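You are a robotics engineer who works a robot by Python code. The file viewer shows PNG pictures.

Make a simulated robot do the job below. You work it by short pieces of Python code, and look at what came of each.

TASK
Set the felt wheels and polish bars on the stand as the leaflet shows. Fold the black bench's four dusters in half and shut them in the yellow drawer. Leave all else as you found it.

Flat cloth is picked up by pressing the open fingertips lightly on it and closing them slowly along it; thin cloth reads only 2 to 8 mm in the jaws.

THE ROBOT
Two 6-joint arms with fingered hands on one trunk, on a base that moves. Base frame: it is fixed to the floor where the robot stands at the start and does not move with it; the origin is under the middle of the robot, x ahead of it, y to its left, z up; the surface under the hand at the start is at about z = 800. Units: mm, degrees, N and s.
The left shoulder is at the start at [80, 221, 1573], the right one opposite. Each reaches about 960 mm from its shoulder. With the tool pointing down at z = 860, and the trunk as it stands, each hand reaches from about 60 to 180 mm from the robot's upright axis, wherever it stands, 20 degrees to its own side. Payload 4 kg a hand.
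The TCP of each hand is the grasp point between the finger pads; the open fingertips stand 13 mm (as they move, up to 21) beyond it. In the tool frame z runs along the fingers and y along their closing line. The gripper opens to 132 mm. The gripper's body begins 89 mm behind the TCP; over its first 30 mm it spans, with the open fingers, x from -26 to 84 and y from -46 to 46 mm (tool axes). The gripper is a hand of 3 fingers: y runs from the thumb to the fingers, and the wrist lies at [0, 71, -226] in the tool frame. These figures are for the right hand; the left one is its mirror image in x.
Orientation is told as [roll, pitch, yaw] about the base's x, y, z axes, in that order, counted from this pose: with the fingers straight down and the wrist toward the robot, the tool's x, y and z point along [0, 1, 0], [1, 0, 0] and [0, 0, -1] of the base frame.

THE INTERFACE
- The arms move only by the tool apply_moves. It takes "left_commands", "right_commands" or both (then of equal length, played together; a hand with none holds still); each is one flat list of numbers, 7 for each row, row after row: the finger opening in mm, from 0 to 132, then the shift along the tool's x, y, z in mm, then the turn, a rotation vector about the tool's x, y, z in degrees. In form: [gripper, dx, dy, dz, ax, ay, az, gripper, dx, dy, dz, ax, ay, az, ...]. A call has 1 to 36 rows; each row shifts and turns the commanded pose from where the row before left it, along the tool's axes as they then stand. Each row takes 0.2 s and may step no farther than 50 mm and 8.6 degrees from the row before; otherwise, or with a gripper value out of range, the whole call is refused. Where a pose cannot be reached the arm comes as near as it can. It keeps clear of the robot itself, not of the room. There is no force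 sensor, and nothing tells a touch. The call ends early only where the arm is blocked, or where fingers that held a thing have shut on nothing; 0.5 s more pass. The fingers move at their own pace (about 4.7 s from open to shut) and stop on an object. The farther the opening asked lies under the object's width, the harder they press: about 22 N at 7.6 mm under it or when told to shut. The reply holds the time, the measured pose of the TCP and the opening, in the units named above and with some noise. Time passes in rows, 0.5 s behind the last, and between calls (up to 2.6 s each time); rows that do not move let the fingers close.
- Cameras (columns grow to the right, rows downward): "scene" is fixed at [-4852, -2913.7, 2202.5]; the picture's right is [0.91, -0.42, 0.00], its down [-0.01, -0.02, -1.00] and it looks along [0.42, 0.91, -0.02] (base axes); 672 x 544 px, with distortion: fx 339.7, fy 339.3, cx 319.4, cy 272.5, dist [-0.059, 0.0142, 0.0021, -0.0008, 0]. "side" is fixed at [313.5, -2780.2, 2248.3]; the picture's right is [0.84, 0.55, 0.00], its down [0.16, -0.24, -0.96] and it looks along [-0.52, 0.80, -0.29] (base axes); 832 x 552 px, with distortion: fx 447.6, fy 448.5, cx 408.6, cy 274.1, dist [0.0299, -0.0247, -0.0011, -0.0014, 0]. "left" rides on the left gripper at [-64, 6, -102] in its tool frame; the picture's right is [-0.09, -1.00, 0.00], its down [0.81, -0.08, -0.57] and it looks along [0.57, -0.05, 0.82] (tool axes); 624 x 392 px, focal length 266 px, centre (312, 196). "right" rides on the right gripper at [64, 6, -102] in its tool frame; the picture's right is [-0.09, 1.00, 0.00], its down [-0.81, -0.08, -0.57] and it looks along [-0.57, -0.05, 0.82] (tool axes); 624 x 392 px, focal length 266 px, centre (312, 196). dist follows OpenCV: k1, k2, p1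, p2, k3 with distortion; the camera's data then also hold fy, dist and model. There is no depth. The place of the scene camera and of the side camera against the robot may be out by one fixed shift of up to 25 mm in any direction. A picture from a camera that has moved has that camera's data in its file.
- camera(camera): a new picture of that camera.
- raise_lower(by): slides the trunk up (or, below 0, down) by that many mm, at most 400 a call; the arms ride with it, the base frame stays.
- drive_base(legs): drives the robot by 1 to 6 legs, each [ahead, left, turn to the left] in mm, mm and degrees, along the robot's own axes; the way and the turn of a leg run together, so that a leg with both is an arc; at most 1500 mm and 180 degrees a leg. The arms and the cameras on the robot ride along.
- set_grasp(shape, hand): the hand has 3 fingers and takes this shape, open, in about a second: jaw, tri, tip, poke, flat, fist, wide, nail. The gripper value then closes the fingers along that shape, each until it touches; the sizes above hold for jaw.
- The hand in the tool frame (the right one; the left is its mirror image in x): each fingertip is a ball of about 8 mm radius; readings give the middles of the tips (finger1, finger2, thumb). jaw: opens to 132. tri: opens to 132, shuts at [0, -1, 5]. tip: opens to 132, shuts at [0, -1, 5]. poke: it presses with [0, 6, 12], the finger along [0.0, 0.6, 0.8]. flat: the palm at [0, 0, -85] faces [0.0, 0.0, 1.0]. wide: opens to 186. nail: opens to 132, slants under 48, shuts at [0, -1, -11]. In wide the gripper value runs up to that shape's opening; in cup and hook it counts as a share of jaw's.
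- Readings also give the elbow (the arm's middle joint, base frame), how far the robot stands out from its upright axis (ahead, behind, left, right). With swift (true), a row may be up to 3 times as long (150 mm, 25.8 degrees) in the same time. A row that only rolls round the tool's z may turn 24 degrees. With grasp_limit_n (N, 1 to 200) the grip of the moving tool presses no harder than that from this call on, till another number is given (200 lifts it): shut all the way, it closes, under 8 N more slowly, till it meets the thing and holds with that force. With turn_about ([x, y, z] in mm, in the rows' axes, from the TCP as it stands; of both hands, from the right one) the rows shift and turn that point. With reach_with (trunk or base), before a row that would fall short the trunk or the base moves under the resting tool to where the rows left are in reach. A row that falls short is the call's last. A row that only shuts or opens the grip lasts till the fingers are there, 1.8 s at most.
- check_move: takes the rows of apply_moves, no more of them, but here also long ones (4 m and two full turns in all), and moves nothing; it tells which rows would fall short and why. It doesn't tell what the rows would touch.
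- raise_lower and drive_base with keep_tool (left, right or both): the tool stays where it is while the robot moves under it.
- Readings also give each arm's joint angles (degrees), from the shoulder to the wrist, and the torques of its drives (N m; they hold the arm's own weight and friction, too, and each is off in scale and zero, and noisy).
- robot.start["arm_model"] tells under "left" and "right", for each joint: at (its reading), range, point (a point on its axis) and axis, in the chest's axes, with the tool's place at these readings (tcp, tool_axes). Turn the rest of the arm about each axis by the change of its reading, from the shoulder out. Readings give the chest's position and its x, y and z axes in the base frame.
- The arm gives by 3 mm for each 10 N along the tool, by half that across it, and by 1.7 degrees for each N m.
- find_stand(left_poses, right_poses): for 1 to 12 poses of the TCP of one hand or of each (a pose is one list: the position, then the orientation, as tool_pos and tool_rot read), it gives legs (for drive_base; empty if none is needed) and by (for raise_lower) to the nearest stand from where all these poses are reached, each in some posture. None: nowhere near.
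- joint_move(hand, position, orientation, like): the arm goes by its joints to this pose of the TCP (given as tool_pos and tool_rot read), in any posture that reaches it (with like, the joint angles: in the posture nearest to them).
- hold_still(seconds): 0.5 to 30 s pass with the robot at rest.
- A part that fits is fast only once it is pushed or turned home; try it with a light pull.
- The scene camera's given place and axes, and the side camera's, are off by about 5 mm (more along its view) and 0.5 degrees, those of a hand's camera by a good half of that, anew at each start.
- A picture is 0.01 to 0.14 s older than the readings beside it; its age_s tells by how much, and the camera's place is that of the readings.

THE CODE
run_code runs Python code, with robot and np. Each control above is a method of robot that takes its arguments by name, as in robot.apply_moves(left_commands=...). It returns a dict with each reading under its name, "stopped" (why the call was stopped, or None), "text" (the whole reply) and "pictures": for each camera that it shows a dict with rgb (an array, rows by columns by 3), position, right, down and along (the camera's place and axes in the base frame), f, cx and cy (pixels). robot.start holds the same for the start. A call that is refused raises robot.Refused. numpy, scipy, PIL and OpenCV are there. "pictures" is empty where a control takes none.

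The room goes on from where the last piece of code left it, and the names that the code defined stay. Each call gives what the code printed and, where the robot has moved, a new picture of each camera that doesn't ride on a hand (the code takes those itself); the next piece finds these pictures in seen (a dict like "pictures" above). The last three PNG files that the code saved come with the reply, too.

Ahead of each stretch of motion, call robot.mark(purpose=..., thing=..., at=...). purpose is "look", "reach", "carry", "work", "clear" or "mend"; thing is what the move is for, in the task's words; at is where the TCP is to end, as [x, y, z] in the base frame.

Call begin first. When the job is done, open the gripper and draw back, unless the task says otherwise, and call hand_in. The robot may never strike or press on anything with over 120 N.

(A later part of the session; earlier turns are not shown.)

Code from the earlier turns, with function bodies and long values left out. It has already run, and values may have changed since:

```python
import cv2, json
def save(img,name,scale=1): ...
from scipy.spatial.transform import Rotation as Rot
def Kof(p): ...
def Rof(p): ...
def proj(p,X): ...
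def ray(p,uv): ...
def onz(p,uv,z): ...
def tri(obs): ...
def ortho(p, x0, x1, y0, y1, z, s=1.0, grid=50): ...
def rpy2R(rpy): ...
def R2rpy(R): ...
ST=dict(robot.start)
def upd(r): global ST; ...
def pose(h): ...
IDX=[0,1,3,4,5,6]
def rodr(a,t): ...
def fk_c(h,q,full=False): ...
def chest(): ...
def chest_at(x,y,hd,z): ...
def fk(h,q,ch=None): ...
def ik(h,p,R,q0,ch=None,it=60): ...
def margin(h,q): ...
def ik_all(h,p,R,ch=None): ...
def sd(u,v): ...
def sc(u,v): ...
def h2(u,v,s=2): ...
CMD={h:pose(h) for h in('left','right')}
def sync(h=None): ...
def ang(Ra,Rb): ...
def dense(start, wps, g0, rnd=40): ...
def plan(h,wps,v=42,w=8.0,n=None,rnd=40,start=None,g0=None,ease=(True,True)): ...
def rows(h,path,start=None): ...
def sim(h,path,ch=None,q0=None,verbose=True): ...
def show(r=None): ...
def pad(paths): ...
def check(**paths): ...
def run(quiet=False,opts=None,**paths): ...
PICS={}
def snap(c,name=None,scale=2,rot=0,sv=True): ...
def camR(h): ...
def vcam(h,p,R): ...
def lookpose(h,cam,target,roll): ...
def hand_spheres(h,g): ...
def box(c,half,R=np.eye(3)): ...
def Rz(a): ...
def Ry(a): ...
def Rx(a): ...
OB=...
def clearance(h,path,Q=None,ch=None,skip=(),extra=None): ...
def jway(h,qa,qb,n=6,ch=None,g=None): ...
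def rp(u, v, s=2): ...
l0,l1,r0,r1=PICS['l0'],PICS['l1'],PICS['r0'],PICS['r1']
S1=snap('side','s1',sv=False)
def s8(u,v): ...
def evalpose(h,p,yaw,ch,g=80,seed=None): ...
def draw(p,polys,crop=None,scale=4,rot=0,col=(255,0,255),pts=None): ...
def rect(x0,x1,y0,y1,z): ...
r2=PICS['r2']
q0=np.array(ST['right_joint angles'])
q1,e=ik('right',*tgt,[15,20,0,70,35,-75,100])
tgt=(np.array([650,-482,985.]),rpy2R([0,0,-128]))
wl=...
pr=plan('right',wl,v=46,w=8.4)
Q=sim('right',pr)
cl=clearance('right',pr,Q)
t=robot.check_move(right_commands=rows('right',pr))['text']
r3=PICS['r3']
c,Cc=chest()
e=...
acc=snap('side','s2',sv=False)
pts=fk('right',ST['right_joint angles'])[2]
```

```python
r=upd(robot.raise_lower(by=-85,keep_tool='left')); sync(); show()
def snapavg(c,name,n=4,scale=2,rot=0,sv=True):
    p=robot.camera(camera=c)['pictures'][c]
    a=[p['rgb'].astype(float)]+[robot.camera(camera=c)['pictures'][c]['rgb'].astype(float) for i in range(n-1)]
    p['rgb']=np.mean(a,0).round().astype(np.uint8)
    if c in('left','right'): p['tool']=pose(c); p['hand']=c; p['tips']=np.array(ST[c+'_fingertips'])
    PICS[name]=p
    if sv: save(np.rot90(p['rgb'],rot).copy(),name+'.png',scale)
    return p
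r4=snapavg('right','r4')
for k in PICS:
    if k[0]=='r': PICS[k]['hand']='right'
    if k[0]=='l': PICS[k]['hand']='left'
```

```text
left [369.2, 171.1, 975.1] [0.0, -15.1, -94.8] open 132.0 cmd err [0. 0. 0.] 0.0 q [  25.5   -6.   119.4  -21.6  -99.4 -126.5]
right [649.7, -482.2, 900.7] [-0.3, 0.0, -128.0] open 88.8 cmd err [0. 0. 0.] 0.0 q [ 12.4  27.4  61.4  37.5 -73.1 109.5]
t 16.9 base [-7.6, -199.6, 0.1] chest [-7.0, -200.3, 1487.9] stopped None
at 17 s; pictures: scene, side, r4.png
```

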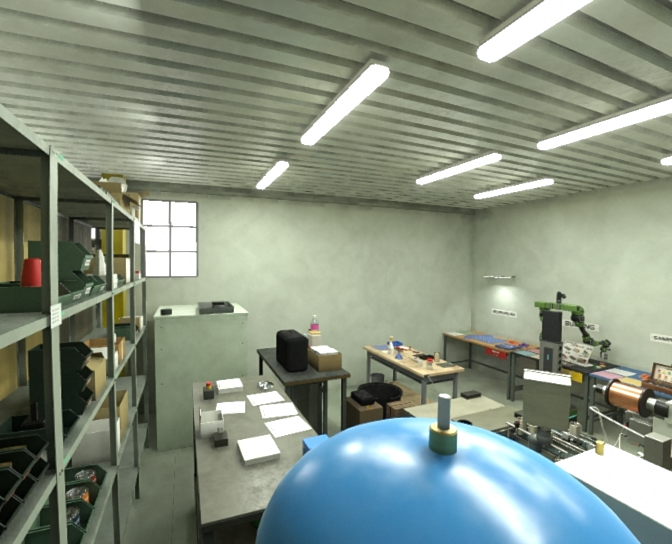

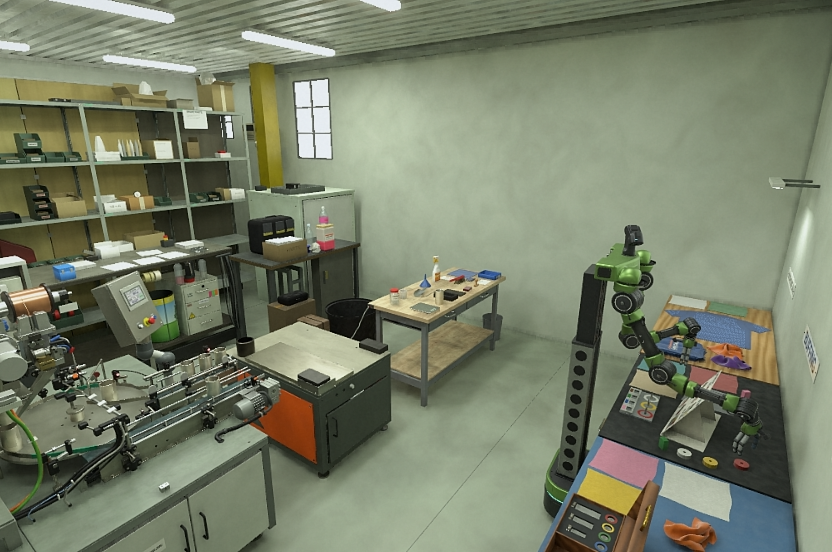

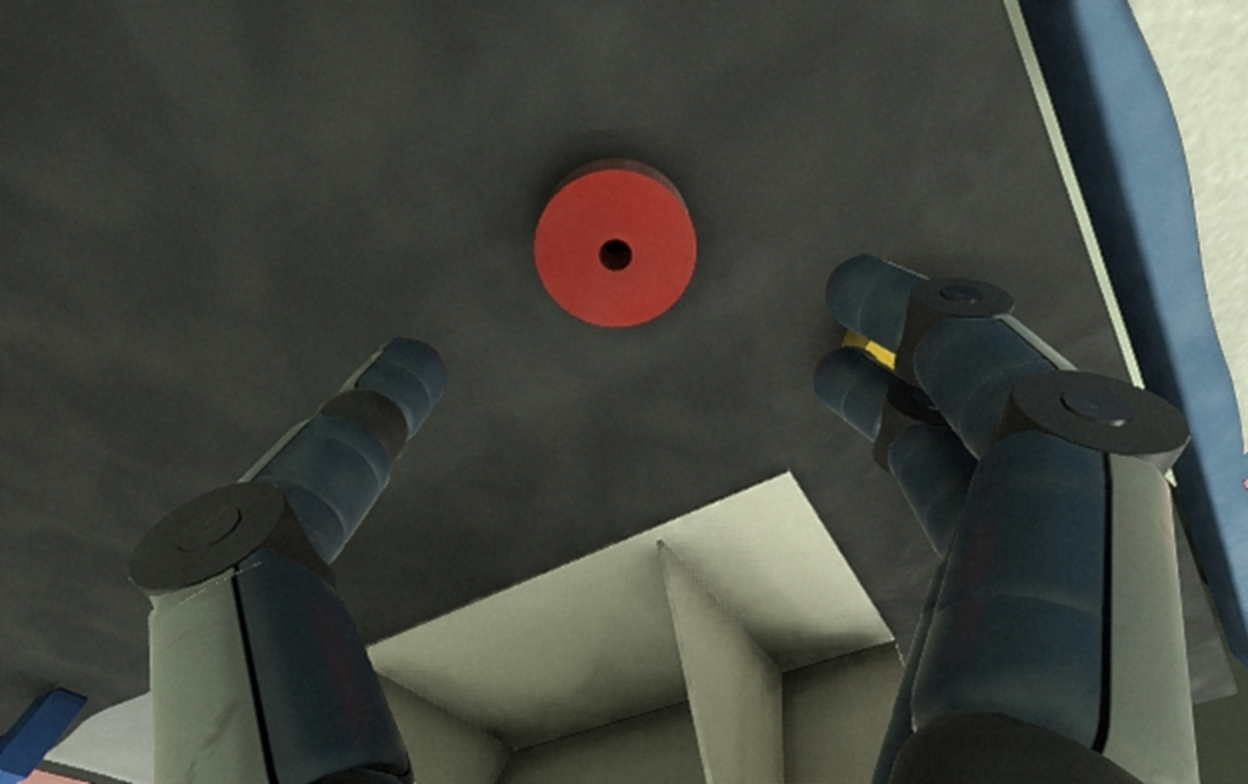

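```python
from scipy.optimize import least_squares
from scipy.ndimage import map_coordinates, gaussian_filter
PV={};PS={};P0={}
def par(n,v,s):
    PV[n]=np.atleast_1d(np.array(v,float)); P0[n]=PV[n].copy(); PS[n]=np.ones_like(PV[n])*s
for h in('left','right'):
    par('ct_'+h,[0,0,0],2.5); par('cr_'+h,[0,0,0],0.35)
def cal(name,V=None):
    V=V or PV; p=PICS[name]; h=p['hand']
    if 'pt_'+name not in PV: par('pt_'+name,[0,0,0],0.5); par('pr_'+name,[0,0,0],0.1)
    if '_R' not in p: p['_R']=Rof(p)
    M=Rot.from_rotvec(V['cr_'+h]+V['pr_'+name],degrees=True).as_matrix()@p['_R']
    return dict(position=p['position']+p['tool'][1]@V['ct_'+h]+V['pt_'+name],right=M[0],down=M[1],along=M[2],f=p['f'],cx=p['cx']-0.5,cy=p['cy']-0.5,rgb=p['rgb'],M=M)
def fproj(c,X):
    x=(X-c['position'])@c['M'].T; return x[:,:2]/x[:,2:]*c['f']+[c['cx'],c['cy']]
CURVES={}  # name -> function(V,t) -> Nx3
USE={}     # pic -> list of (curve,t0,t1,n)
PTS=[]     # (pic, fn(V), uv, sigma)
EDG={}
def circ(c,r,t): return np.c_[c[0]+r*np.cos(2*np.pi*t),c[1]+r*np.sin(2*np.pi*t),np.full(len(t),c[2])]
def fingermask(name):
    p=PICS[name]
    if '_m' in p: return p['_m']
    c=cal(name); m=np.zeros(p['rgb'].shape[:2],np.uint8); tp,R=p['tool']
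    tips=p.get('tips',np.array(robot.start[p['hand']+'_fingertips']))
    for tip in tips:
        s=np.sign(tip[1]) if abs(tip[1])>0.5 else 1; mid=min(abs(tip[1])+22,80)
        for t in np.linspace(0,1,12):
            for X,r in(((tip[0],tip[1]+(s*mid-tip[1])*t,tip[2]-55*t),9+7*t),((tip[0],s*(mid+(38-mid)*t),-50-35*t),17)):
                W=tp+R@np.array(X); x=c['M']@(W-c['position'])
                if x[2]>15: cv2.circle(m,tuple(np.round(fproj(c,W[None])[0]).astype(int)),int(r/x[2]*c['f']*1.08+2),1,-1)
    p['_m']=m; return m
def findedges(name,W=4,thr=5):
    p=PICS[name]; c=cal(name)
    if '_g' not in p: p['_g']=gaussian_filter(p['rgb'].astype(float),(0.6,0.6,0))
    m=fingermask(name); out=[]
    for cn,t0,t1,n in USE[name]:
        t=np.linspace(t0,t1,n); X=CURVES[cn](PV,t); uv=fproj(c,X); d=fproj(c,CURVES[cn](PV,t+1e-4))-uv
        d/=np.linalg.norm(d,axis=1)[:,None]; nr=np.c_[-d[:,1],d[:,0]]
        ok=(uv[:,0]>W+1)&(uv[:,0]<622-W)&(uv[:,1]>W+1)&(uv[:,1]<390-W)&(((X-c['position'])@c['M'][2])>10)
        ok[ok]&=m[np.round(uv[ok,1]).astype(int),np.round(uv[ok,0]).astype(int)]==0
        if ok.sum()<2: continue
        t,uv,nr,d=t[ok],uv[ok],nr[ok],d[ok]; s=np.arange(-W-0.5,W+0.51,0.25)
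        prof=0
        for k in(-1,0,1):
            G=uv[:,None]+nr[:,None]*s[None,:,None]+k*d[:,None]
            prof=prof+np.stack([map_coordinates(p['_g'][...,j],[G[...,1],G[...,0]],order=1,mode='nearest') for j in range(3)],-1)/3
        g=np.linalg.norm(prof[:,4:]-prof[:,:-4],axis=2); s2=s[2:-2]
        i=(g*np.exp(-0.5*(s2/(W*1.0))**2)).argmax(1); good=[];off=[]
        for j,ii in enumerate(i):
            while 0<ii<len(s2)-1 and max(g[j,ii-1],g[j,ii+1])>g[j,ii]: ii+=1 if g[j,ii+1]>g[j,ii-1] else -1
            if ii<2 or ii>len(s2)-3 or g[j,ii]<thr: continue
            a,b,cc=g[j,ii-2],g[j,ii],g[j,ii+2]; den=a-2*b+cc
            good.append(j); off.append(s2[ii]+(0.5*0.5*(a-cc)/den if den<-1e-6 else 0))
        if len(good)>=2: out.append((cn,t[good],uv[good]+nr[good]*np.array(off)[:,None],nr[good]))
    EDG[name]=out
def solve(free,pics,W=None,sig=0.6,verbose=True):
    for n in pics: cal(n)
    for w in (W or [None]):
        if w:
            for n in pics:
                if n in USE: findedges(n,w)
        names=list(free)+[k+n for n in pics for k in('pt_','pr_')]
        sz=np.cumsum([0]+[len(PV[n]) for n in names])
        def un(x):
            V=dict(PV)
            for i,n in enumerate(names): V[n]=x[sz[i]:sz[i+1]]
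            return V
        def res(x,split=False):
            V=un(x); o=[];rep={}
            for n in pics:
                c=cal(n,V); rr=[]
                for cn,t,uv,nr in EDG.get(n,[]):
                    e=((fproj(c,CURVES[cn](V,t))-uv)*nr).sum(1); rr.append(e)
                    e=e/sig; o.append(np.sign(e)*np.sqrt(np.log1p(e*e))*min(1,np.sqrt(8/len(t))))
                for pn,fn,uv,s in PTS:
                    if pn==n:
                        e=fproj(c,np.array([fn(V)]))[0]-uv; rr.append(e); e=e/s; o.append(np.sign(e)*np.sqrt(4*np.log1p(e*e/4)))
                if rr: rep[n]=(len(np.concatenate(rr)),round(float(np.median(np.abs(np.concatenate(rr)))),2))
            if split: return rep
            o+= [(V[n]-P0[n])/PS[n] for n in names]
            return np.concatenate(o)
        x0=np.concatenate([PV[n] for n in names])
        s=least_squares(res,x0,x_scale=np.concatenate([np.minimum(PS[n],3) for n in names]),max_nfev=25,diff_step=None)
        PV.update({n:v.copy() for n,v in un(s.x).items()})
    if verbose:
        cov=np.linalg.inv(s.jac.T@s.jac); sd_=np.sqrt(np.diag(cov))
        for i,n in enumerate(free): print(n,np.round(PV[n],2).tolist(),'+-',np.round(sd_[sz[i]:sz[i+1]],1).tolist())
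        print(res(s.x,True))
def overlay(name,crop=None,scale=2,rot=0):
    c=cal(name); im=draw(c,[CURVES[cn](PV,np.linspace(t0,t1,40)) for cn,t0,t1,n in USE.get(name,[])]+[[fn(PV)] for pn,fn,uv,s in PTS if pn==name],crop,scale,rot)
    return im
def addpt(label,obs,s=0.7):
    X,_=tri([(cal(n),uv) for n,uv in obs]); par(label,X,50)
    for n,uv in obs: PTS.append((n,lambda V,l=label:V[l],np.array(uv,float),s))
# wheels
par('zt',799,5); par('wdim',[30,6,18],[2,1,2])
for k,c_ in dict(R=(649,-476),Y=(528,-538),W=(423,-530)).items():
    par('w'+k,c_,20)
    CURVES['wtop'+k]=lambda V,t,k=k: circ([*V['w'+k],V['zt'][0]+V['wdim'][2]],V['wdim'][0],t)
    CURVES['whole'+k]=lambda V,t,k=k: circ([*V['w'+k],V['zt'][0]+V['wdim'][2]],V['wdim'][1],t)
    CURVES['wbot'+k]=lambda V,t,k=k: circ([*V['w'+k],V['zt'][0]],V['wdim'][0],t)
USE['r4']=[('wtopR',0,1,40),('wholeR',0,1,12)]
USE['r3']=[('wtopR',0,1,40),('wholeR',0,1,12),('wtopY',0,1,30)]
USE['r2']=[('wtopY',0,1,30),('wtopW',0,1,30),('wbotY',0.35,0.62,10),('wbotW',0.3,0.58,10),('wtopR',0.45,1.05,16)]
USE['r1']=[('wtopW',0.4,1.05,20),('wbotW',0.35,0.6,10)]
addpt('easelc',[('r3',h2(756,380)),('r4',h2(790,471)),('r2',rp(671,505))])
addpt('leafBR',[('r2',rp(676,745)),('r1',rp(1399,827,2.5)),('r0',h2(827,605))])
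addpt('leafBL',[('l0',h2(492,322)),('l1',rp(847,590)),('r1',rp(335,895,2.5))],1.2)
addpt('greyc',[('l0',h2(505,372)),('l1',rp(806,598)),('r1',rp(270,928,2.5))])
addpt('tanc1',[('l0',h2(567,372)),('l1',rp(822,652))]); addpt('tanc2',[('l0',h2(538,659)),('l1',rp(316,588))]); addpt('tealc',[('l0',h2(541,673)),('l1',rp(272,593))])
FREE=['ct_left','cr_left','ct_right','cr_right','zt','wdim','wR','wY','wW','easelc','leafBR','leafBL','greyc','tanc1','tanc2','tealc']
solve(FREE,['r0','r1','r2','r3','r4','l0','l1'],W=[5,3])
save(overlay('r2',(150,40,330,220),5,2),'a.png'); save(overlay('r4',(230,50,390,190),5),'b.png')
```

```text
ct_left [2.7, 0.03, -1.07] +- [1.7, 1.6, 2.2]
cr_left [0.31, 0.02, 0.17] +- [0.3, 0.3, 0.3]
ct_right [0.96, -0.87, 0.99] +- [1.5, 1.4, 1.6]
cr_right [0.01, -0.12, -0.03] +- [0.2, 0.2, 0.2]
zt [799.29] +- [2.3]
wdim [29.2, 5.75, 17.99] +- [0.2, 0.1, 0.4]
wR [649.24, -475.61] +- [1.2, 0.8]
wY [526.94, -536.52] +- [1.0, 0.8]
wW [422.35, -529.03] +- [0.9, 0.9]
easelc [499.56, -456.93, 802.37] +- [1.1, 0.8, 2.4]
leafBR [310.77, -420.05, 804.36] +- [1.0, 1.1, 2.3]
leafBL [387.47, -8.15, 804.9] +- [1.1, 1.2, 2.4]
greyc [382.51, 17.79, 801.75] +- [0.9, 1.0, 2.2]
tanc1 [355.11, 14.53, 802.95] +- [1.1, 1.1, 2.3]
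tanc2 [369.11, 265.79, 799.82] +- [1.9, 2.3, 2.9]
tealc [365.73, 282.19, 801.33] +- [2.0, 2.5, 3.0]
{'r0': (2, 0.07), 'r1': (35, 0.08), 'r2': (100, 0.09), 'r3': (78, 0.09), 'r4': (54, 0.08), 'l0': (10, 0.22), 'l1': (10, 0.17)}
at 17 s; pictures: a.png, b.png
```

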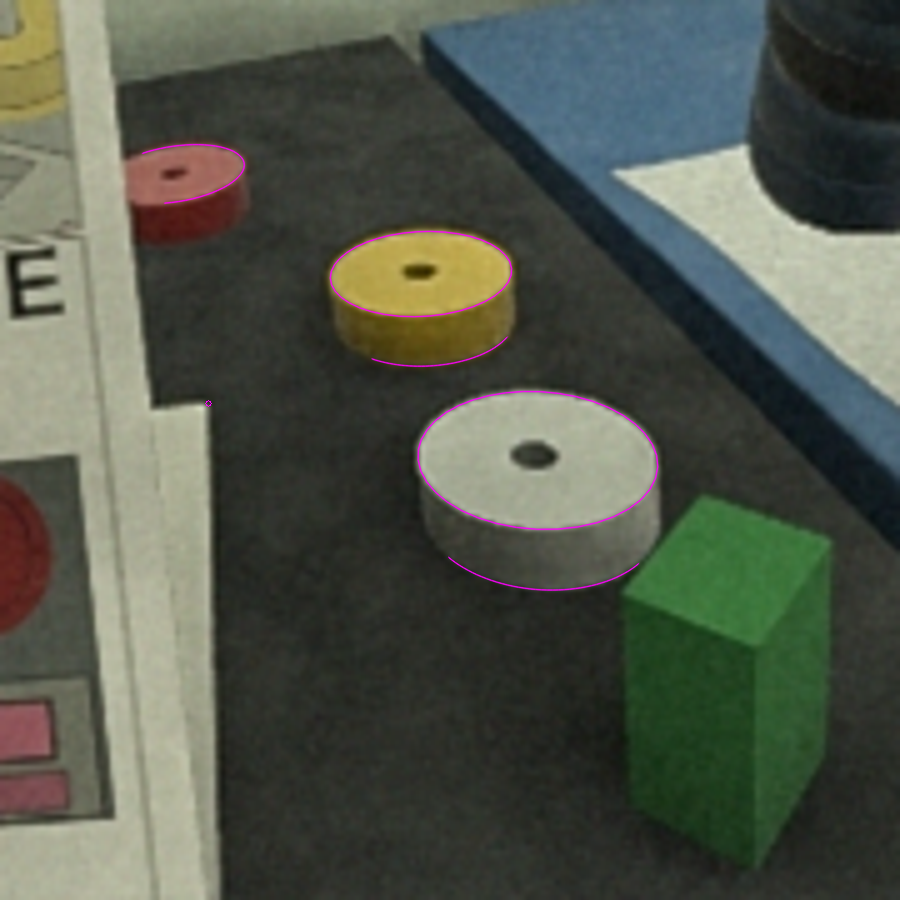

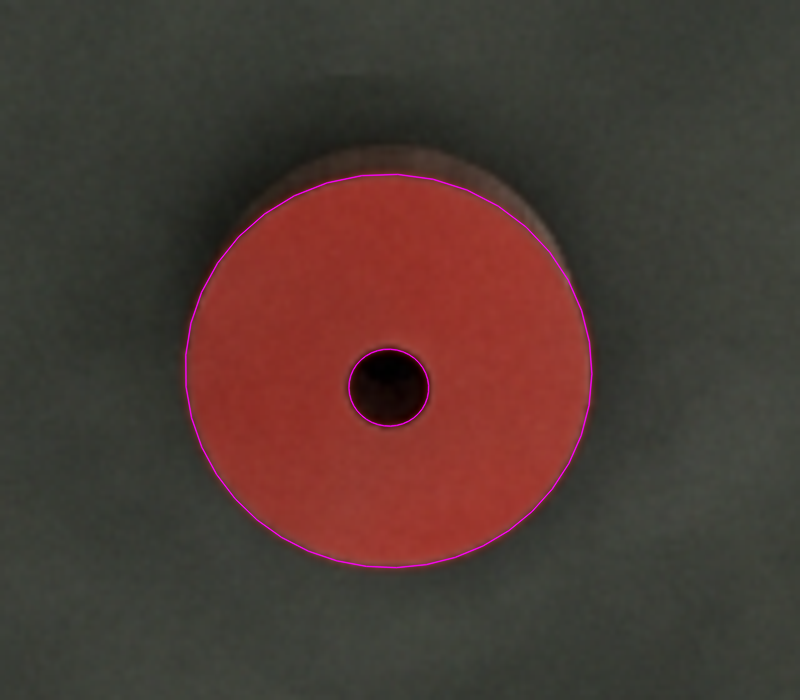

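```python
def still(h,g,n=1): return [(CMD[h][0].copy(),CMD[h][1].copy(),g)]*n
def safe(h,path,lim=8,skip=(),extra=None):
    Q=sim(h,path); cl=clearance(h,path,Q,skip=skip,extra=extra); print(cl)
    t=robot.check_move(**{h+'_commands':rows(h,path[:36])})['text']
    ok='fall short' not in t and min([v[0] for v in cl.values()]+[99])>=lim
    if not ok: print('NOT SAFE',t)
    return ok
Rw=rpy2R([0,0,-121]); pw=np.array([*PV['wR'],815.5])-Rw@[0,1,0]
pr=plan('right',[((pw[0],pw[1],855),Rw,80),(pw,Rw,76)],v=28)
if safe('right',pr,skip=('table','wR')):
    run(right=pr)
    r5=snapavg('right','r5')
```

```text
right rows 5 err 0.0 margin 28.4 jump 8.8 q [ 12.   36.7  30.4  44.3 -60.5  88.6]
{'leaf': (21, 3, 32), 'wY': (51, 3, 7)}
left [369.2, 171.1, 974.7] [0.0, -15.1, -94.8] open 132.0 cmd err [ 0.   0.  -0.4] 0.0 q [  25.5   -6.   119.3  -21.6  -99.4 -126.5]
right [650.8, -474.7, 814.6] [0.4, 0.0, -121.0] open 75.8 cmd err [ 1.   0.1 -0.9] 0.4 q [ 11.9  35.9  31.8  44.1 -60.6  88.9]
t 18.5 base [-7.6, -199.6, 0.1] chest [-6.9, -200.3, 1487.9] stopped None
at 19 s; pictures: scene, side, r5.png
```

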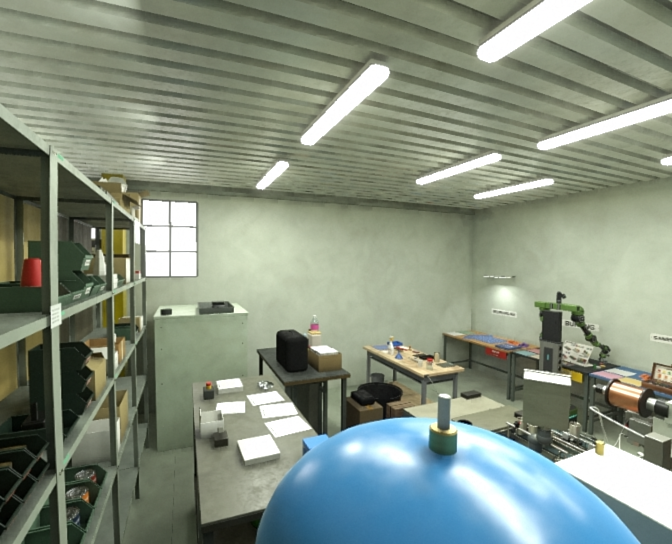

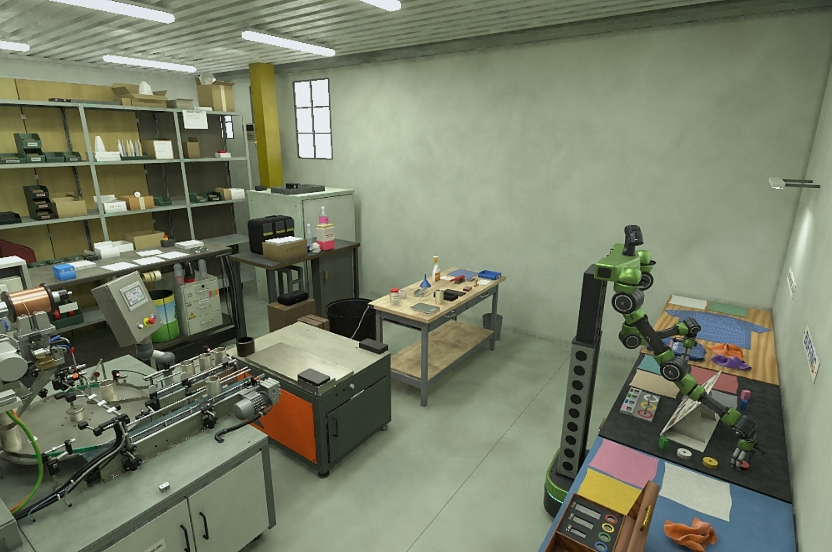

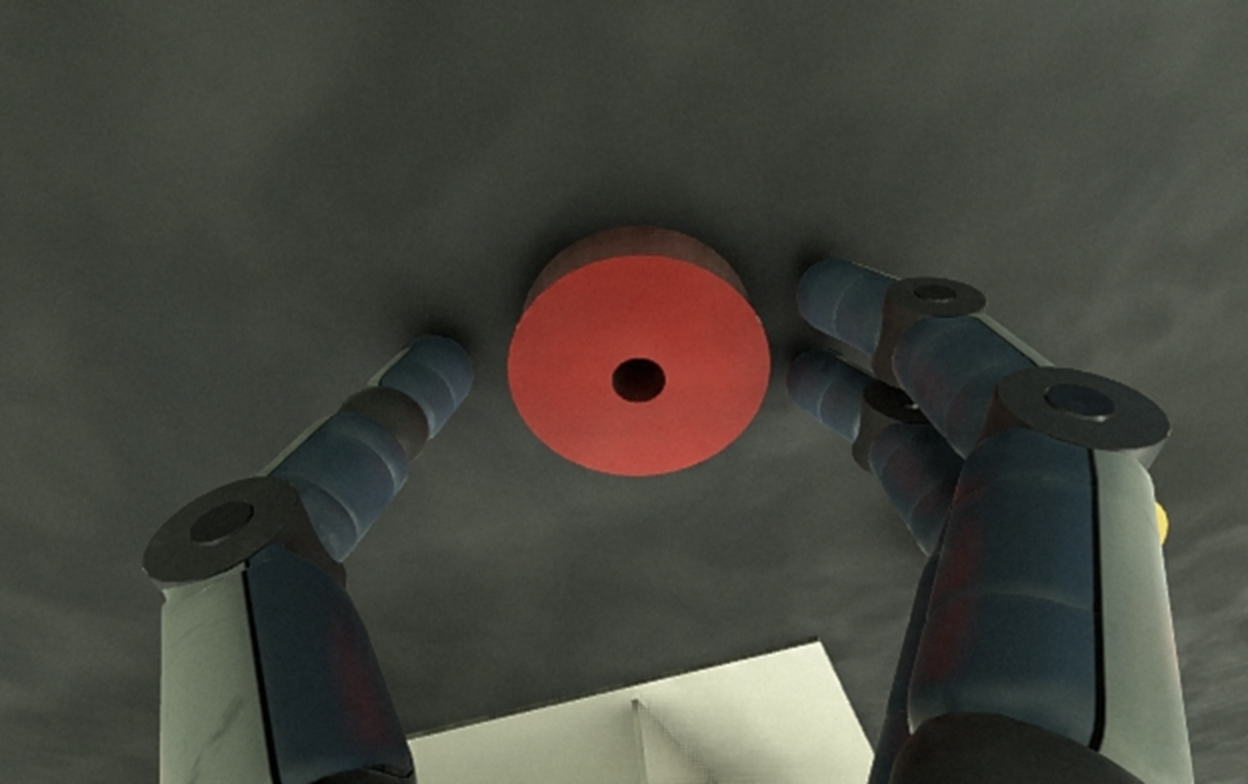

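```python
USE['r5']=[('wtopR',0,1,40),('wholeR',0,1,12)]
PTS.append(('r5',lambda V:V['easelc'],np.array(h2(821,641)),0.7))
run(right=still('right',48),opts=dict(grasp_limit_n=14)); print(ST['right_fingertips'])
r6=snapavg('right','r6')
WH=np.array([[20*np.cos(a),20*np.sin(a),6,10] for a in np.linspace(0,2*np.pi,8,endpoint=False)])
Rp=rpy2R([0,0,-95])
p0=CMD['right'][0]
pr=plan('right',[((p0[0]-3,p0[1]-5,875),None,None,30),((520,-565,895),[0,0,-125],None,70),((290,-545,900),[0,0,-125],None,80),((222,-400,895),[0,0,-110],None,60),((227.5,-274,882),Rp)],v=46)
Q=sim('right',pr); print(np.array(Q)[:,IDX]); print(clearance('right',pr,Q,extra=WH,skip=('table','wR')))
```

```text
left [369.3, 171.1, 974.7] [0.0, -15.1, -94.8] open 132.0 cmd err [ 0.1  0.  -0.4] 0.0 q [  25.5   -6.   119.3  -21.6  -99.3 -126.5]
right [650.1, -475.0, 814.5] [0.3, 0.0, -121.0] open 50.4 cmd err [ 0.3 -0.2 -1. ] 0.3 q [ 11.9  35.8  32.   44.  -60.7  89. ]
t 20.0 base [-7.6, -199.6, 0.1] chest [-6.9, -200.3, 1487.9] stopped None
[[12.0, 33.1, 5.0], [-12.0, 34.7, 5.3], [0.0, -33.0, 3.7]]
right rows 17 err 0.0 margin 14.8 jump 17.6 q [-26.7 -33.  121.8  35.8 -69.2 114.6]
[[  12.2   32.8   41.3   41.9  -65.8   93.9]
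 [  13.7   27.2   57.3   39.5  -74.3  100.1]
 [  17.2   21.2   67.9   39.1  -79.5  101.2]
 [  21.1   16.2   76.1   39.2  -83.7  101.1]
 [  24.9   11.    84.    39.4  -87.6  100.5]
 [  28.3    5.3   91.6   39.7  -91.    99.5]
 [  31.1   -0.7   98.7   40.1  -93.6   98.1]
 [  34.4   -6.6  105.    40.3  -96.    95.8]
 [  38.3  -12.4  110.6   40.5  -98.4   92.6]
 [  41.   -18.6  115.6   40.4 -100.2   88.8]
 [  40.5  -25.   120.    40.1 -100.2   85.6]
 [  35.7  -30.8  123.2   39.9  -97.6   84.6]
 [  26.6  -35.7  125.3   40.   -92.4   86.5]
 [  11.9  -38.4  126.    40.   -84.4   92.8]
 [  -5.7  -37.9  125.1   39.   -76.1  102.4]
 [ -21.1  -34.9  123.    36.8  -70.7  111.3]
 [ -26.7  -33.   121.8   35.8  -69.2  114.6]]
{'pegR': (12, 15, 35), 'leaf': (23, 0, 40), 'green': (30, 9, 36), 'stand': (42, 16, 29), 'pegY': (52, 16, 14), 'wY': (54, 2, 32)}
at 20 s; pictures: scene, side, r6.png
```

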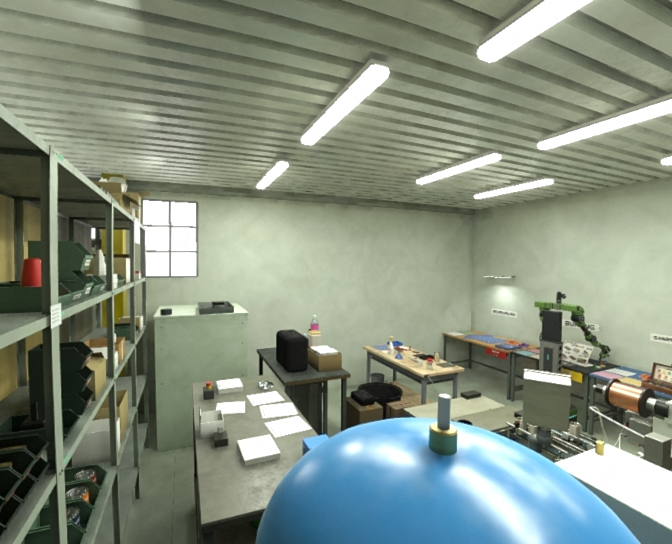

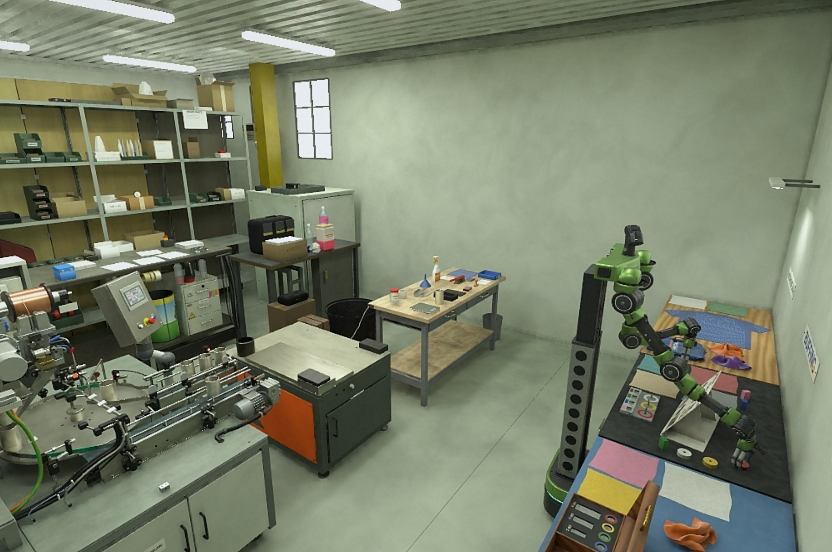

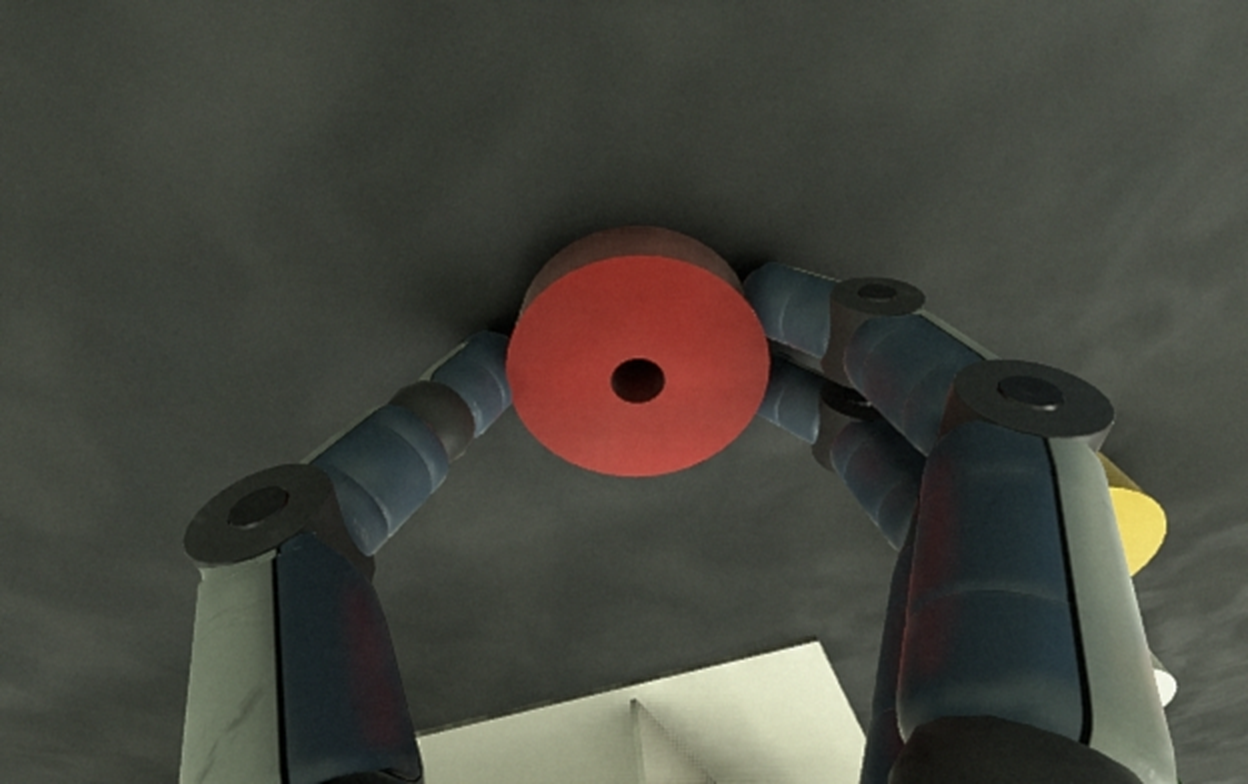

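```python
robot.mark(purpose='carry',thing='red felt wheel',at=[227.5,-274,824])
if safe('right',pr,skip=('table','wR'),extra=WH):
    run(right=pr); OB.pop('wR')
    r7=snapavg('right','r7')
```

```text
right rows 17 err 0.0 margin 14.8 jump 17.6 q [-26.7 -33.  121.8  35.8 -69.2 114.6]
{'pegR': (12, 15, 35), 'leaf': (23, 0, 40), 'green': (30, 9, 36), 'stand': (42, 16, 29), 'pegY': (52, 16, 14), 'wY': (54, 2, 32)}
NOT SAFE right hand would fall short: row 11, 12, 13, 14, 15, 16, 17 (row 11: the arm would meet the robot's body; short by 11.0 mm and 1.0 degrees; another posture of the arm reaches the last pose; with reach_with the robot looks for a place from which the rows are in reach)
right fingertips at the last pose, as now bent (base frame): [[237.0, -308.0, 875.0], [213.0, -307.0, 875.0], [230.0, -241.0, 876.0]]
at 20 s; pictures: scene, side
```

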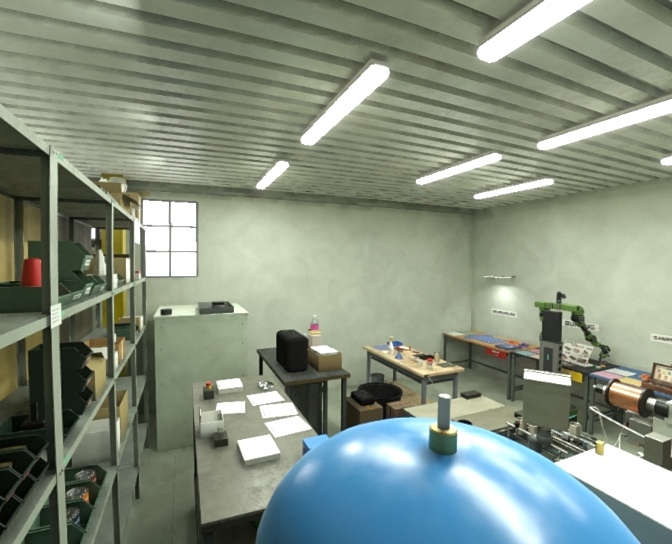

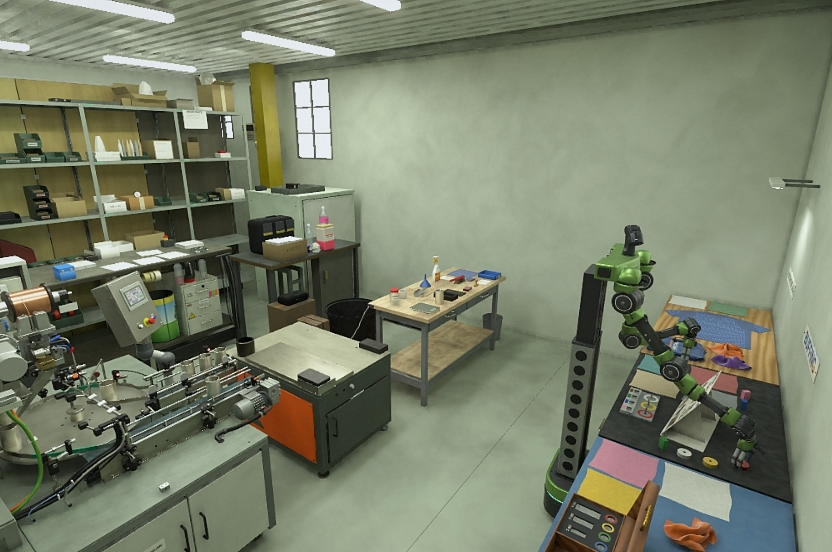

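```python
def colclear(h,Q,ch=None):
    c,Cc=ch or chest(); o=[]
    for q in Q:
        pts=fk_c(h,q,True)[2]
        X=np.array([pts[2],(pts[1]+pts[2])/2,pts[3],pts[4]])
        l=np.abs(X[:,:2]-[-125,0])-[75,110]; o.append(np.linalg.norm(np.maximum(l,0),axis=1).min())
    return np.array(o)
print(colclear('right',Q))
c,Cc=chest(); ch=(c+[-100,0,0],Cc)
st=(np.array([500,-540,895.]),rpy2R([0,0,-121]))
pb=plan('right',[((290,-530,900),[0,0,-118],None,90),((228,-400,895),[0,0,-108],None,60),((227.5,-274,882),Rp)],v=46,start=st)
Qb=sim('right',pb,ch,ik('right',*st,ST['right_joint angles'],ch)[0]);print(colclear('right',Qb),clearance('right',pb,Qb,ch,extra=WH,skip=('table','wR')))
for n,p,yaw in [('Y',(527,-537,815),-125),('W',(422,-529,815),-125),('pY',(233,-180,882),-85),('pW',(238,-87,882),-80),('gr',(334,-529,850),-128),('gr',(334,-529,850),52),('gr',(334,-529,850),-38),('pk',(148,-138,880),-3),('pk',(148,-138,850),-3),('pk',(148,-138,880),177)]:
    S_=ik_all('right',p,rpy2R([0,0,yaw]),ch); print(n,yaw,[(np.round(q[IDX]).astype(int).tolist(),int(colclear('right',[q])[0])) for q in S_[:2]])
```

```text
[278.1 264.5 249.9 236.7 221.8 204.6 185.5 163.9 125.7  85.5  45.3  17.2  25.9  68.1 123.3 149.  156.2]
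right rows 12 err 0.0 margin 18.0 jump 9.7 q [-16.8 -18.4 112.7  37.4 -79.5 109.7]
[246.6 227.5 209.  190.4 171.  135.6 108.3  96.4 103.1 119.9 136.5 142.9] {'pegR': (12, 10, 35), 'green': (29, 3, 32), 'leaf': (39, 1, 21), 'stand': (42, 11, 29), 'pegY': (52, 11, 14)}
Y -125 [([19, 33, 37, 43, -64, 89], 282), ([19, 33, 37, -137, 64, -91], 281)]
W -125 [([22, 11, 71, 40, -75, 95], 221), ([22, 11, 71, -140, 75, -85], 221)]
pY -85 [([-32, -10, 105, 36, -77, 115], 163), ([-32, -10, 105, -144, 77, -65], 163)]
pW -80 [([-43, 0, 95, 34, -74, 120], 172), ([-43, 0, 95, -146, 74, -60], 172)]
gr -128 [([27, -3, 94, 40, -83, 99], 177), ([27, -3, 94, -140, 83, -81], 177)]
gr 52 [([7, 5, 85, -36, -109, -65], 198), ([7, 5, 85, 144, 109, 115], 198)]
gr -38 []
pk -3 []
pk -3 [([-48, -1, 91, 33, -114, 59], 169), ([-48, -1, 91, -147, 114, -121], 169)]
pk 177 [([-70, -12, 107, -38, -83, -107], 159), ([-70, -12, 107, 142, 83, 73], 159)]
at 20 s; pictures: none, as the robot has not moved
```

```python
OB.pop('wR',None)
p0=CMD['right'][0]
pa=plan('right',[((p0[0]-3,p0[1]-5,875),None,None,30),((600,-540,895),None)],v=40)
if safe('right',pa,skip=('table',),extra=WH):
    run(right=pa)
    upd(robot.drive_base(legs=[[-100,0,0]])); sync(); show()
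    pb=plan('right',[((290,-530,900),[0,0,-118],None,90),((228,-400,895),[0,0,-108],None,60),((227.5,-274,882),Rp)],v=46)
    if safe('right',pb,extra=WH):
        run(right=pb); r7=snapavg('right','r7')
```

```text
right rows 5 err 0.0 margin 31.9 jump 12.0 q [ 20.1  23.2  67.   39.5 -83.1  98.4]
{'leaf': (22, 0, 40)}
left [369.4, 171.0, 974.6] [0.0, -15.1, -94.8] open 132.0 cmd err [ 0.2 -0.1 -0.5] 0.0 q [  25.4   -5.9  119.2  -21.6  -99.4 -126.4]
right [600.1, -540.0, 894.3] [0.4, 0.0, -120.9] open 50.4 cmd err [ 0.1  0.  -0.7] 0.4 q [ 20.   22.7  67.7  39.5 -83.   98.4]
t 21.6 base [-7.6, -199.6, 0.1] chest [-7.2, -200.4, 1487.9] stopped None
left [272.6, 169.9, 974.3] [-0.1, -15.1, -94.9] open 132.0 cmd err [0. 0. 0.] 0.0 q [  25.3   -6.   119.3  -21.6  -99.4 -126.4]
right [502.6, -540.8, 893.9] [0.3, 0.0, -121.0] open 50.4 cmd err [0. 0. 0.] 0.0 q [ 20.   22.7  67.8  39.4 -83.1  98.4]
t 23.7 base [-107.6, -199.4, -0.1] chest [-103.5, -200.5, 1487.9] stopped None
right rows 12 err 0.0 margin 17.9 jump 9.8 q [-17.1 -18.8 113.   37.3 -79.3 109.8]
{'pegR': (12, 10, 35), 'green': (29, 3, 33), 'leaf': (39, 1, 21), 'stand': (42, 11, 29), 'pegY': (52, 11, 14)}
left [271.4, 170.6, 974.4] [0.0, -15.1, -94.9] open 132.0 cmd err [-1.2  0.7  0.1] 0.1 q [  25.2   -5.8  119.1  -21.7  -99.4 -126.3]
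right [226.8, -273.8, 881.8] [0.1, -0.2, -95.0] open 50.4 cmd err [-0.7  0.2 -0.2] 0.2 q [-17.3 -18.6 112.9  37.1 -79.2 110. ]
t 27.4 base [-107.8, -199.4, -0.1] chest [-107.1, -199.6, 1487.9] stopped None
at 27 s; pictures: scene, side, r7.png
```

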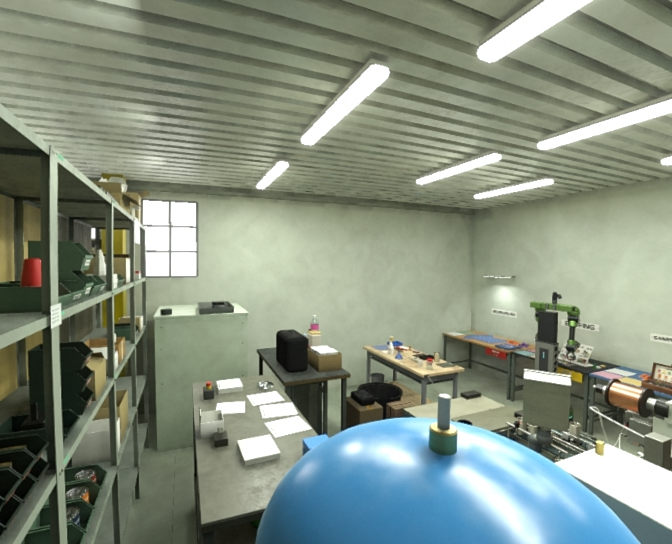

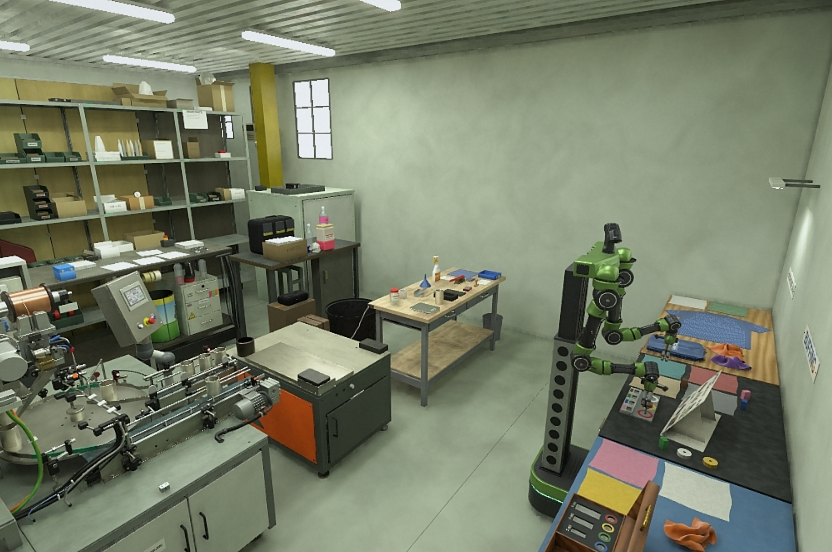

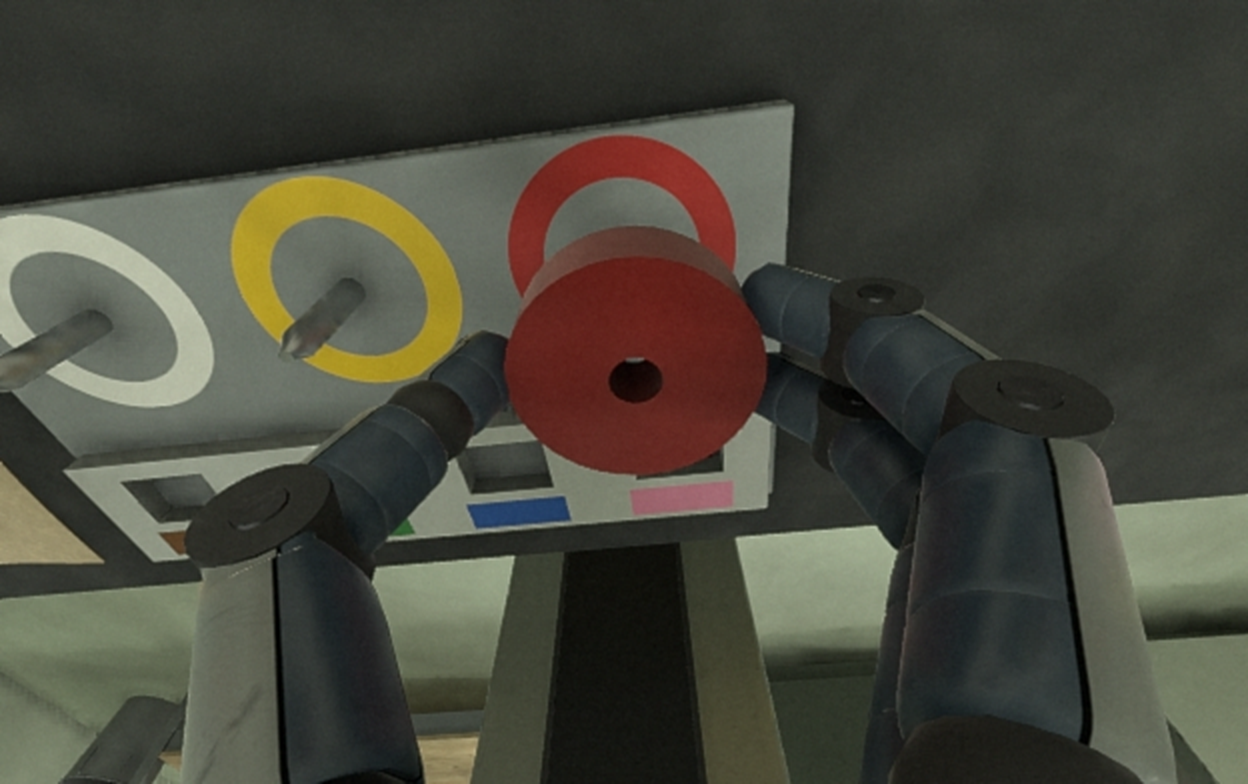

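```python
par('st',[233,-180,-3],[10,10,2]); par('sz',[8,18],[3,4]); par('ring',[93,39,27],2); par('pock',[-87,70,13.7,18.5],[5,2,2,2]); par('plate',[40.5,149,-62,-124],4); par('lab',[-106,-122,22.5],4); par('pegh',[54,2.2],[5,0.5])
def stand(V,u,v,z):
    a=np.radians(V['st'][2]); u=np.asarray(u,float);v=np.asarray(v,float); u,v=np.broadcast_arrays(u,v)
    return np.stack([V['st'][0]+u*np.cos(a)-v*np.sin(a),V['st'][1]+u*np.sin(a)+v*np.cos(a),np.zeros_like(u)+V['zt'][0]+z],-1)
def sseg(f): 
    def g(V,t):
        (u0,v0),(u1,v1),z=f(V); return stand(V,u0+(u1-u0)*t,v0+(v1-v0)*t,z)
    return g
for k,m in dict(W=1,Y=0,R=-1).items():
    for j,nm in((1,'ro'),(2,'ri')):
        CURVES[nm+k]=lambda V,t,m=m,j=j: stand(V,V['ring'][j]*np.cos(2*np.pi*t),m*V['ring'][0]+V['ring'][j]*np.sin(2*np.pi*t),V['sz'][0])
    CURVES['tip'+k]=lambda V,t,m=m: stand(V,V['pegh'][1]*np.cos(2*np.pi*t),m*V['ring'][0]+V['pegh'][1]*np.sin(2*np.pi*t),V['pegh'][0])
CS=[(1,1),(1,-1),(-1,-1),(-1,1)]
for i,m in enumerate((1.5,.5,-.5,-1.5)):
    for e in range(4):
        a,b=CS[e],CS[(e+1)%4]
        CURVES['pk%d%d'%(i,e)]=sseg(lambda V,m=m,a=a,b=b:((V['pock'][0]+a[0]*V['pock'][2],m*V['pock'][1]+a[1]*V['pock'][3]),(V['pock'][0]+b[0]*V['pock'][2],m*V['pock'][1]+b[1]*V['pock'][3]),V['sz'][1]))
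        CURVES['lb%d%d'%(i,e)]=sseg(lambda V,m=m,a=a,b=b:((V['lab'][0 if a[0]>0 else 1],m*V['pock'][1]+a[1]*V['lab'][2]),(V['lab'][0 if b[0]>0 else 1],m*V['pock'][1]+b[1]*V['lab'][2]),V['sz'][1]))
CURVES['plfar']=sseg(lambda V:((V['plate'][0],V['plate'][1]),(V['plate'][0],-V['plate'][1]),V['sz'][0]))
CURVES['plL']=sseg(lambda V:((V['plate'][0],V['plate'][1]),(V['plate'][2],V['plate'][1]),V['sz'][0]))
CURVES['plR']=sseg(lambda V:((V['plate'][0],-V['plate'][1]),(V['plate'][2],-V['plate'][1]),V['sz'][0]))
CURVES['blk']=sseg(lambda V:((V['plate'][2],V['plate'][1]),(V['plate'][2],-V['plate'][1]),V['sz'][1]))
CURVES['blknear']=sseg(lambda V:((V['plate'][3],V['plate'][1]),(V['plate'][3],-V['plate'][1]),V['sz'][1]))
def pk(i,es=range(4)): return [('pk%d%d'%(i,e),0.15,0.85,8) for e in es]
def lb(i,es=range(4)): return [('lb%d%d'%(i,e),0.15,0.85,8) for e in es]
def rg(k,t0=0,t1=1): return [('ro'+k,t0,t1,36),('ri'+k,t0,t1,30)]
USE['r0']=rg('R')+rg('Y')+pk(2)+pk(3)+lb(2)+[('blk',.5,.98,16),('blknear',.5,.98,12),('plR',.05,.9,12)]
USE['l0']=rg('W')+pk(0)+lb(0)+[('blk',.02,.4,16),('plL',.05,.9,12)]
USE['r7']=rg('Y')+rg('W')+[('roR',-.25,.25,20),('riR',-.15,.15,12),('plR',.05,.6,10)]+pk(0)+pk(2)+lb(2)+lb(3)
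def spt(f): return lambda V: stand(V,*f(V))
PTS+= [('r0',spt(lambda V:(0,-V['ring'][0],V['pegh'][0])),np.array(h2(620,455.5)),0.5),('l0',spt(lambda V:(0,V['ring'][0],V['pegh'][0])),np.array(h2(1020,209)),0.7),('r7',spt(lambda V:(0,0,V['pegh'][0])),np.array(h2(286,353)),1.0)]
FREE+=['st','sz','ring','pock','plate','lab','pegh']
ALL=['r0','r1','r2','r3','r4','r5','r7','l0','l1']
solve(FREE,ALL,W=[7,5,3,2])
save(overlay('r7'),'a.png');save(overlay('r0'),'b.png');save(overlay('l0'),'c.png')
```

```text
ct_left [4.28, 3.08, 1.43] +- [1.0, 1.0, 1.4]
cr_left [0.52, -0.27, -0.03] +- [0.2, 0.2, 0.2]
ct_right [0.9, -1.48, 0.14] +- [0.5, 0.5, 1.3]
cr_right [0.14, -0.23, -0.01] +- [0.1, 0.1, 0.1]
zt [800.98] +- [1.4]
wdim [29.09, 5.85, 17.97] +- [0.1, 0.1, 0.4]
wR [649.04, -475.13] +- [0.5, 0.5]
wY [526.93, -536.12] +- [0.7, 0.6]
wW [422.06, -528.78] +- [0.7, 0.6]
easelc [499.37, -456.61, 804.08] +- [1.0, 0.7, 1.5]
leafBR [310.58, -420.16, 805.96] +- [0.8, 0.8, 1.5]
leafBL [388.77, -7.49, 805.31] +- [1.0, 1.1, 1.8]
greyc [383.75, 18.26, 802.24] +- [0.8, 0.9, 1.5]
tanc1 [356.85, 14.97, 803.68] +- [0.8, 0.9, 1.6]
tanc2 [370.71, 263.44, 800.93] +- [1.2, 1.5, 2.0]
tealc [367.36, 279.74, 802.45] +- [1.2, 1.6, 2.1]
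st [232.06, -176.98, -3.31] +- [0.4, 0.5, 0.1]
sz [11.71, 21.3] +- [0.9, 0.9]
ring [94.92, 38.06, 26.06] +- [0.5, 0.2, 0.1]
pock [-79.86, 71.85, 13.23, 18.21] +- [0.4, 0.4, 0.1, 0.1]
plate [40.5, 149.29, -57.96, -117.65] +- [4.0, 0.7, 0.3, 0.6]
lab [-93.08, -117.69, 21.93] +- [0.5, 0.6, 0.1]
pegh [55.31, 2.2] +- [0.8, 0.5]
{'r0': (210, 0.14), 'r1': (35, 0.1), 'r2': (100, 0.12), 'r3': (76, 0.11), 'r4': (53, 0.08), 'r5': (54, 0.15), 'r7': (251, 0.13), 'l0': (152, 0.17), 'l1': (10, 0.2)}
at 27 s; pictures: a.png, b.png, c.png
```

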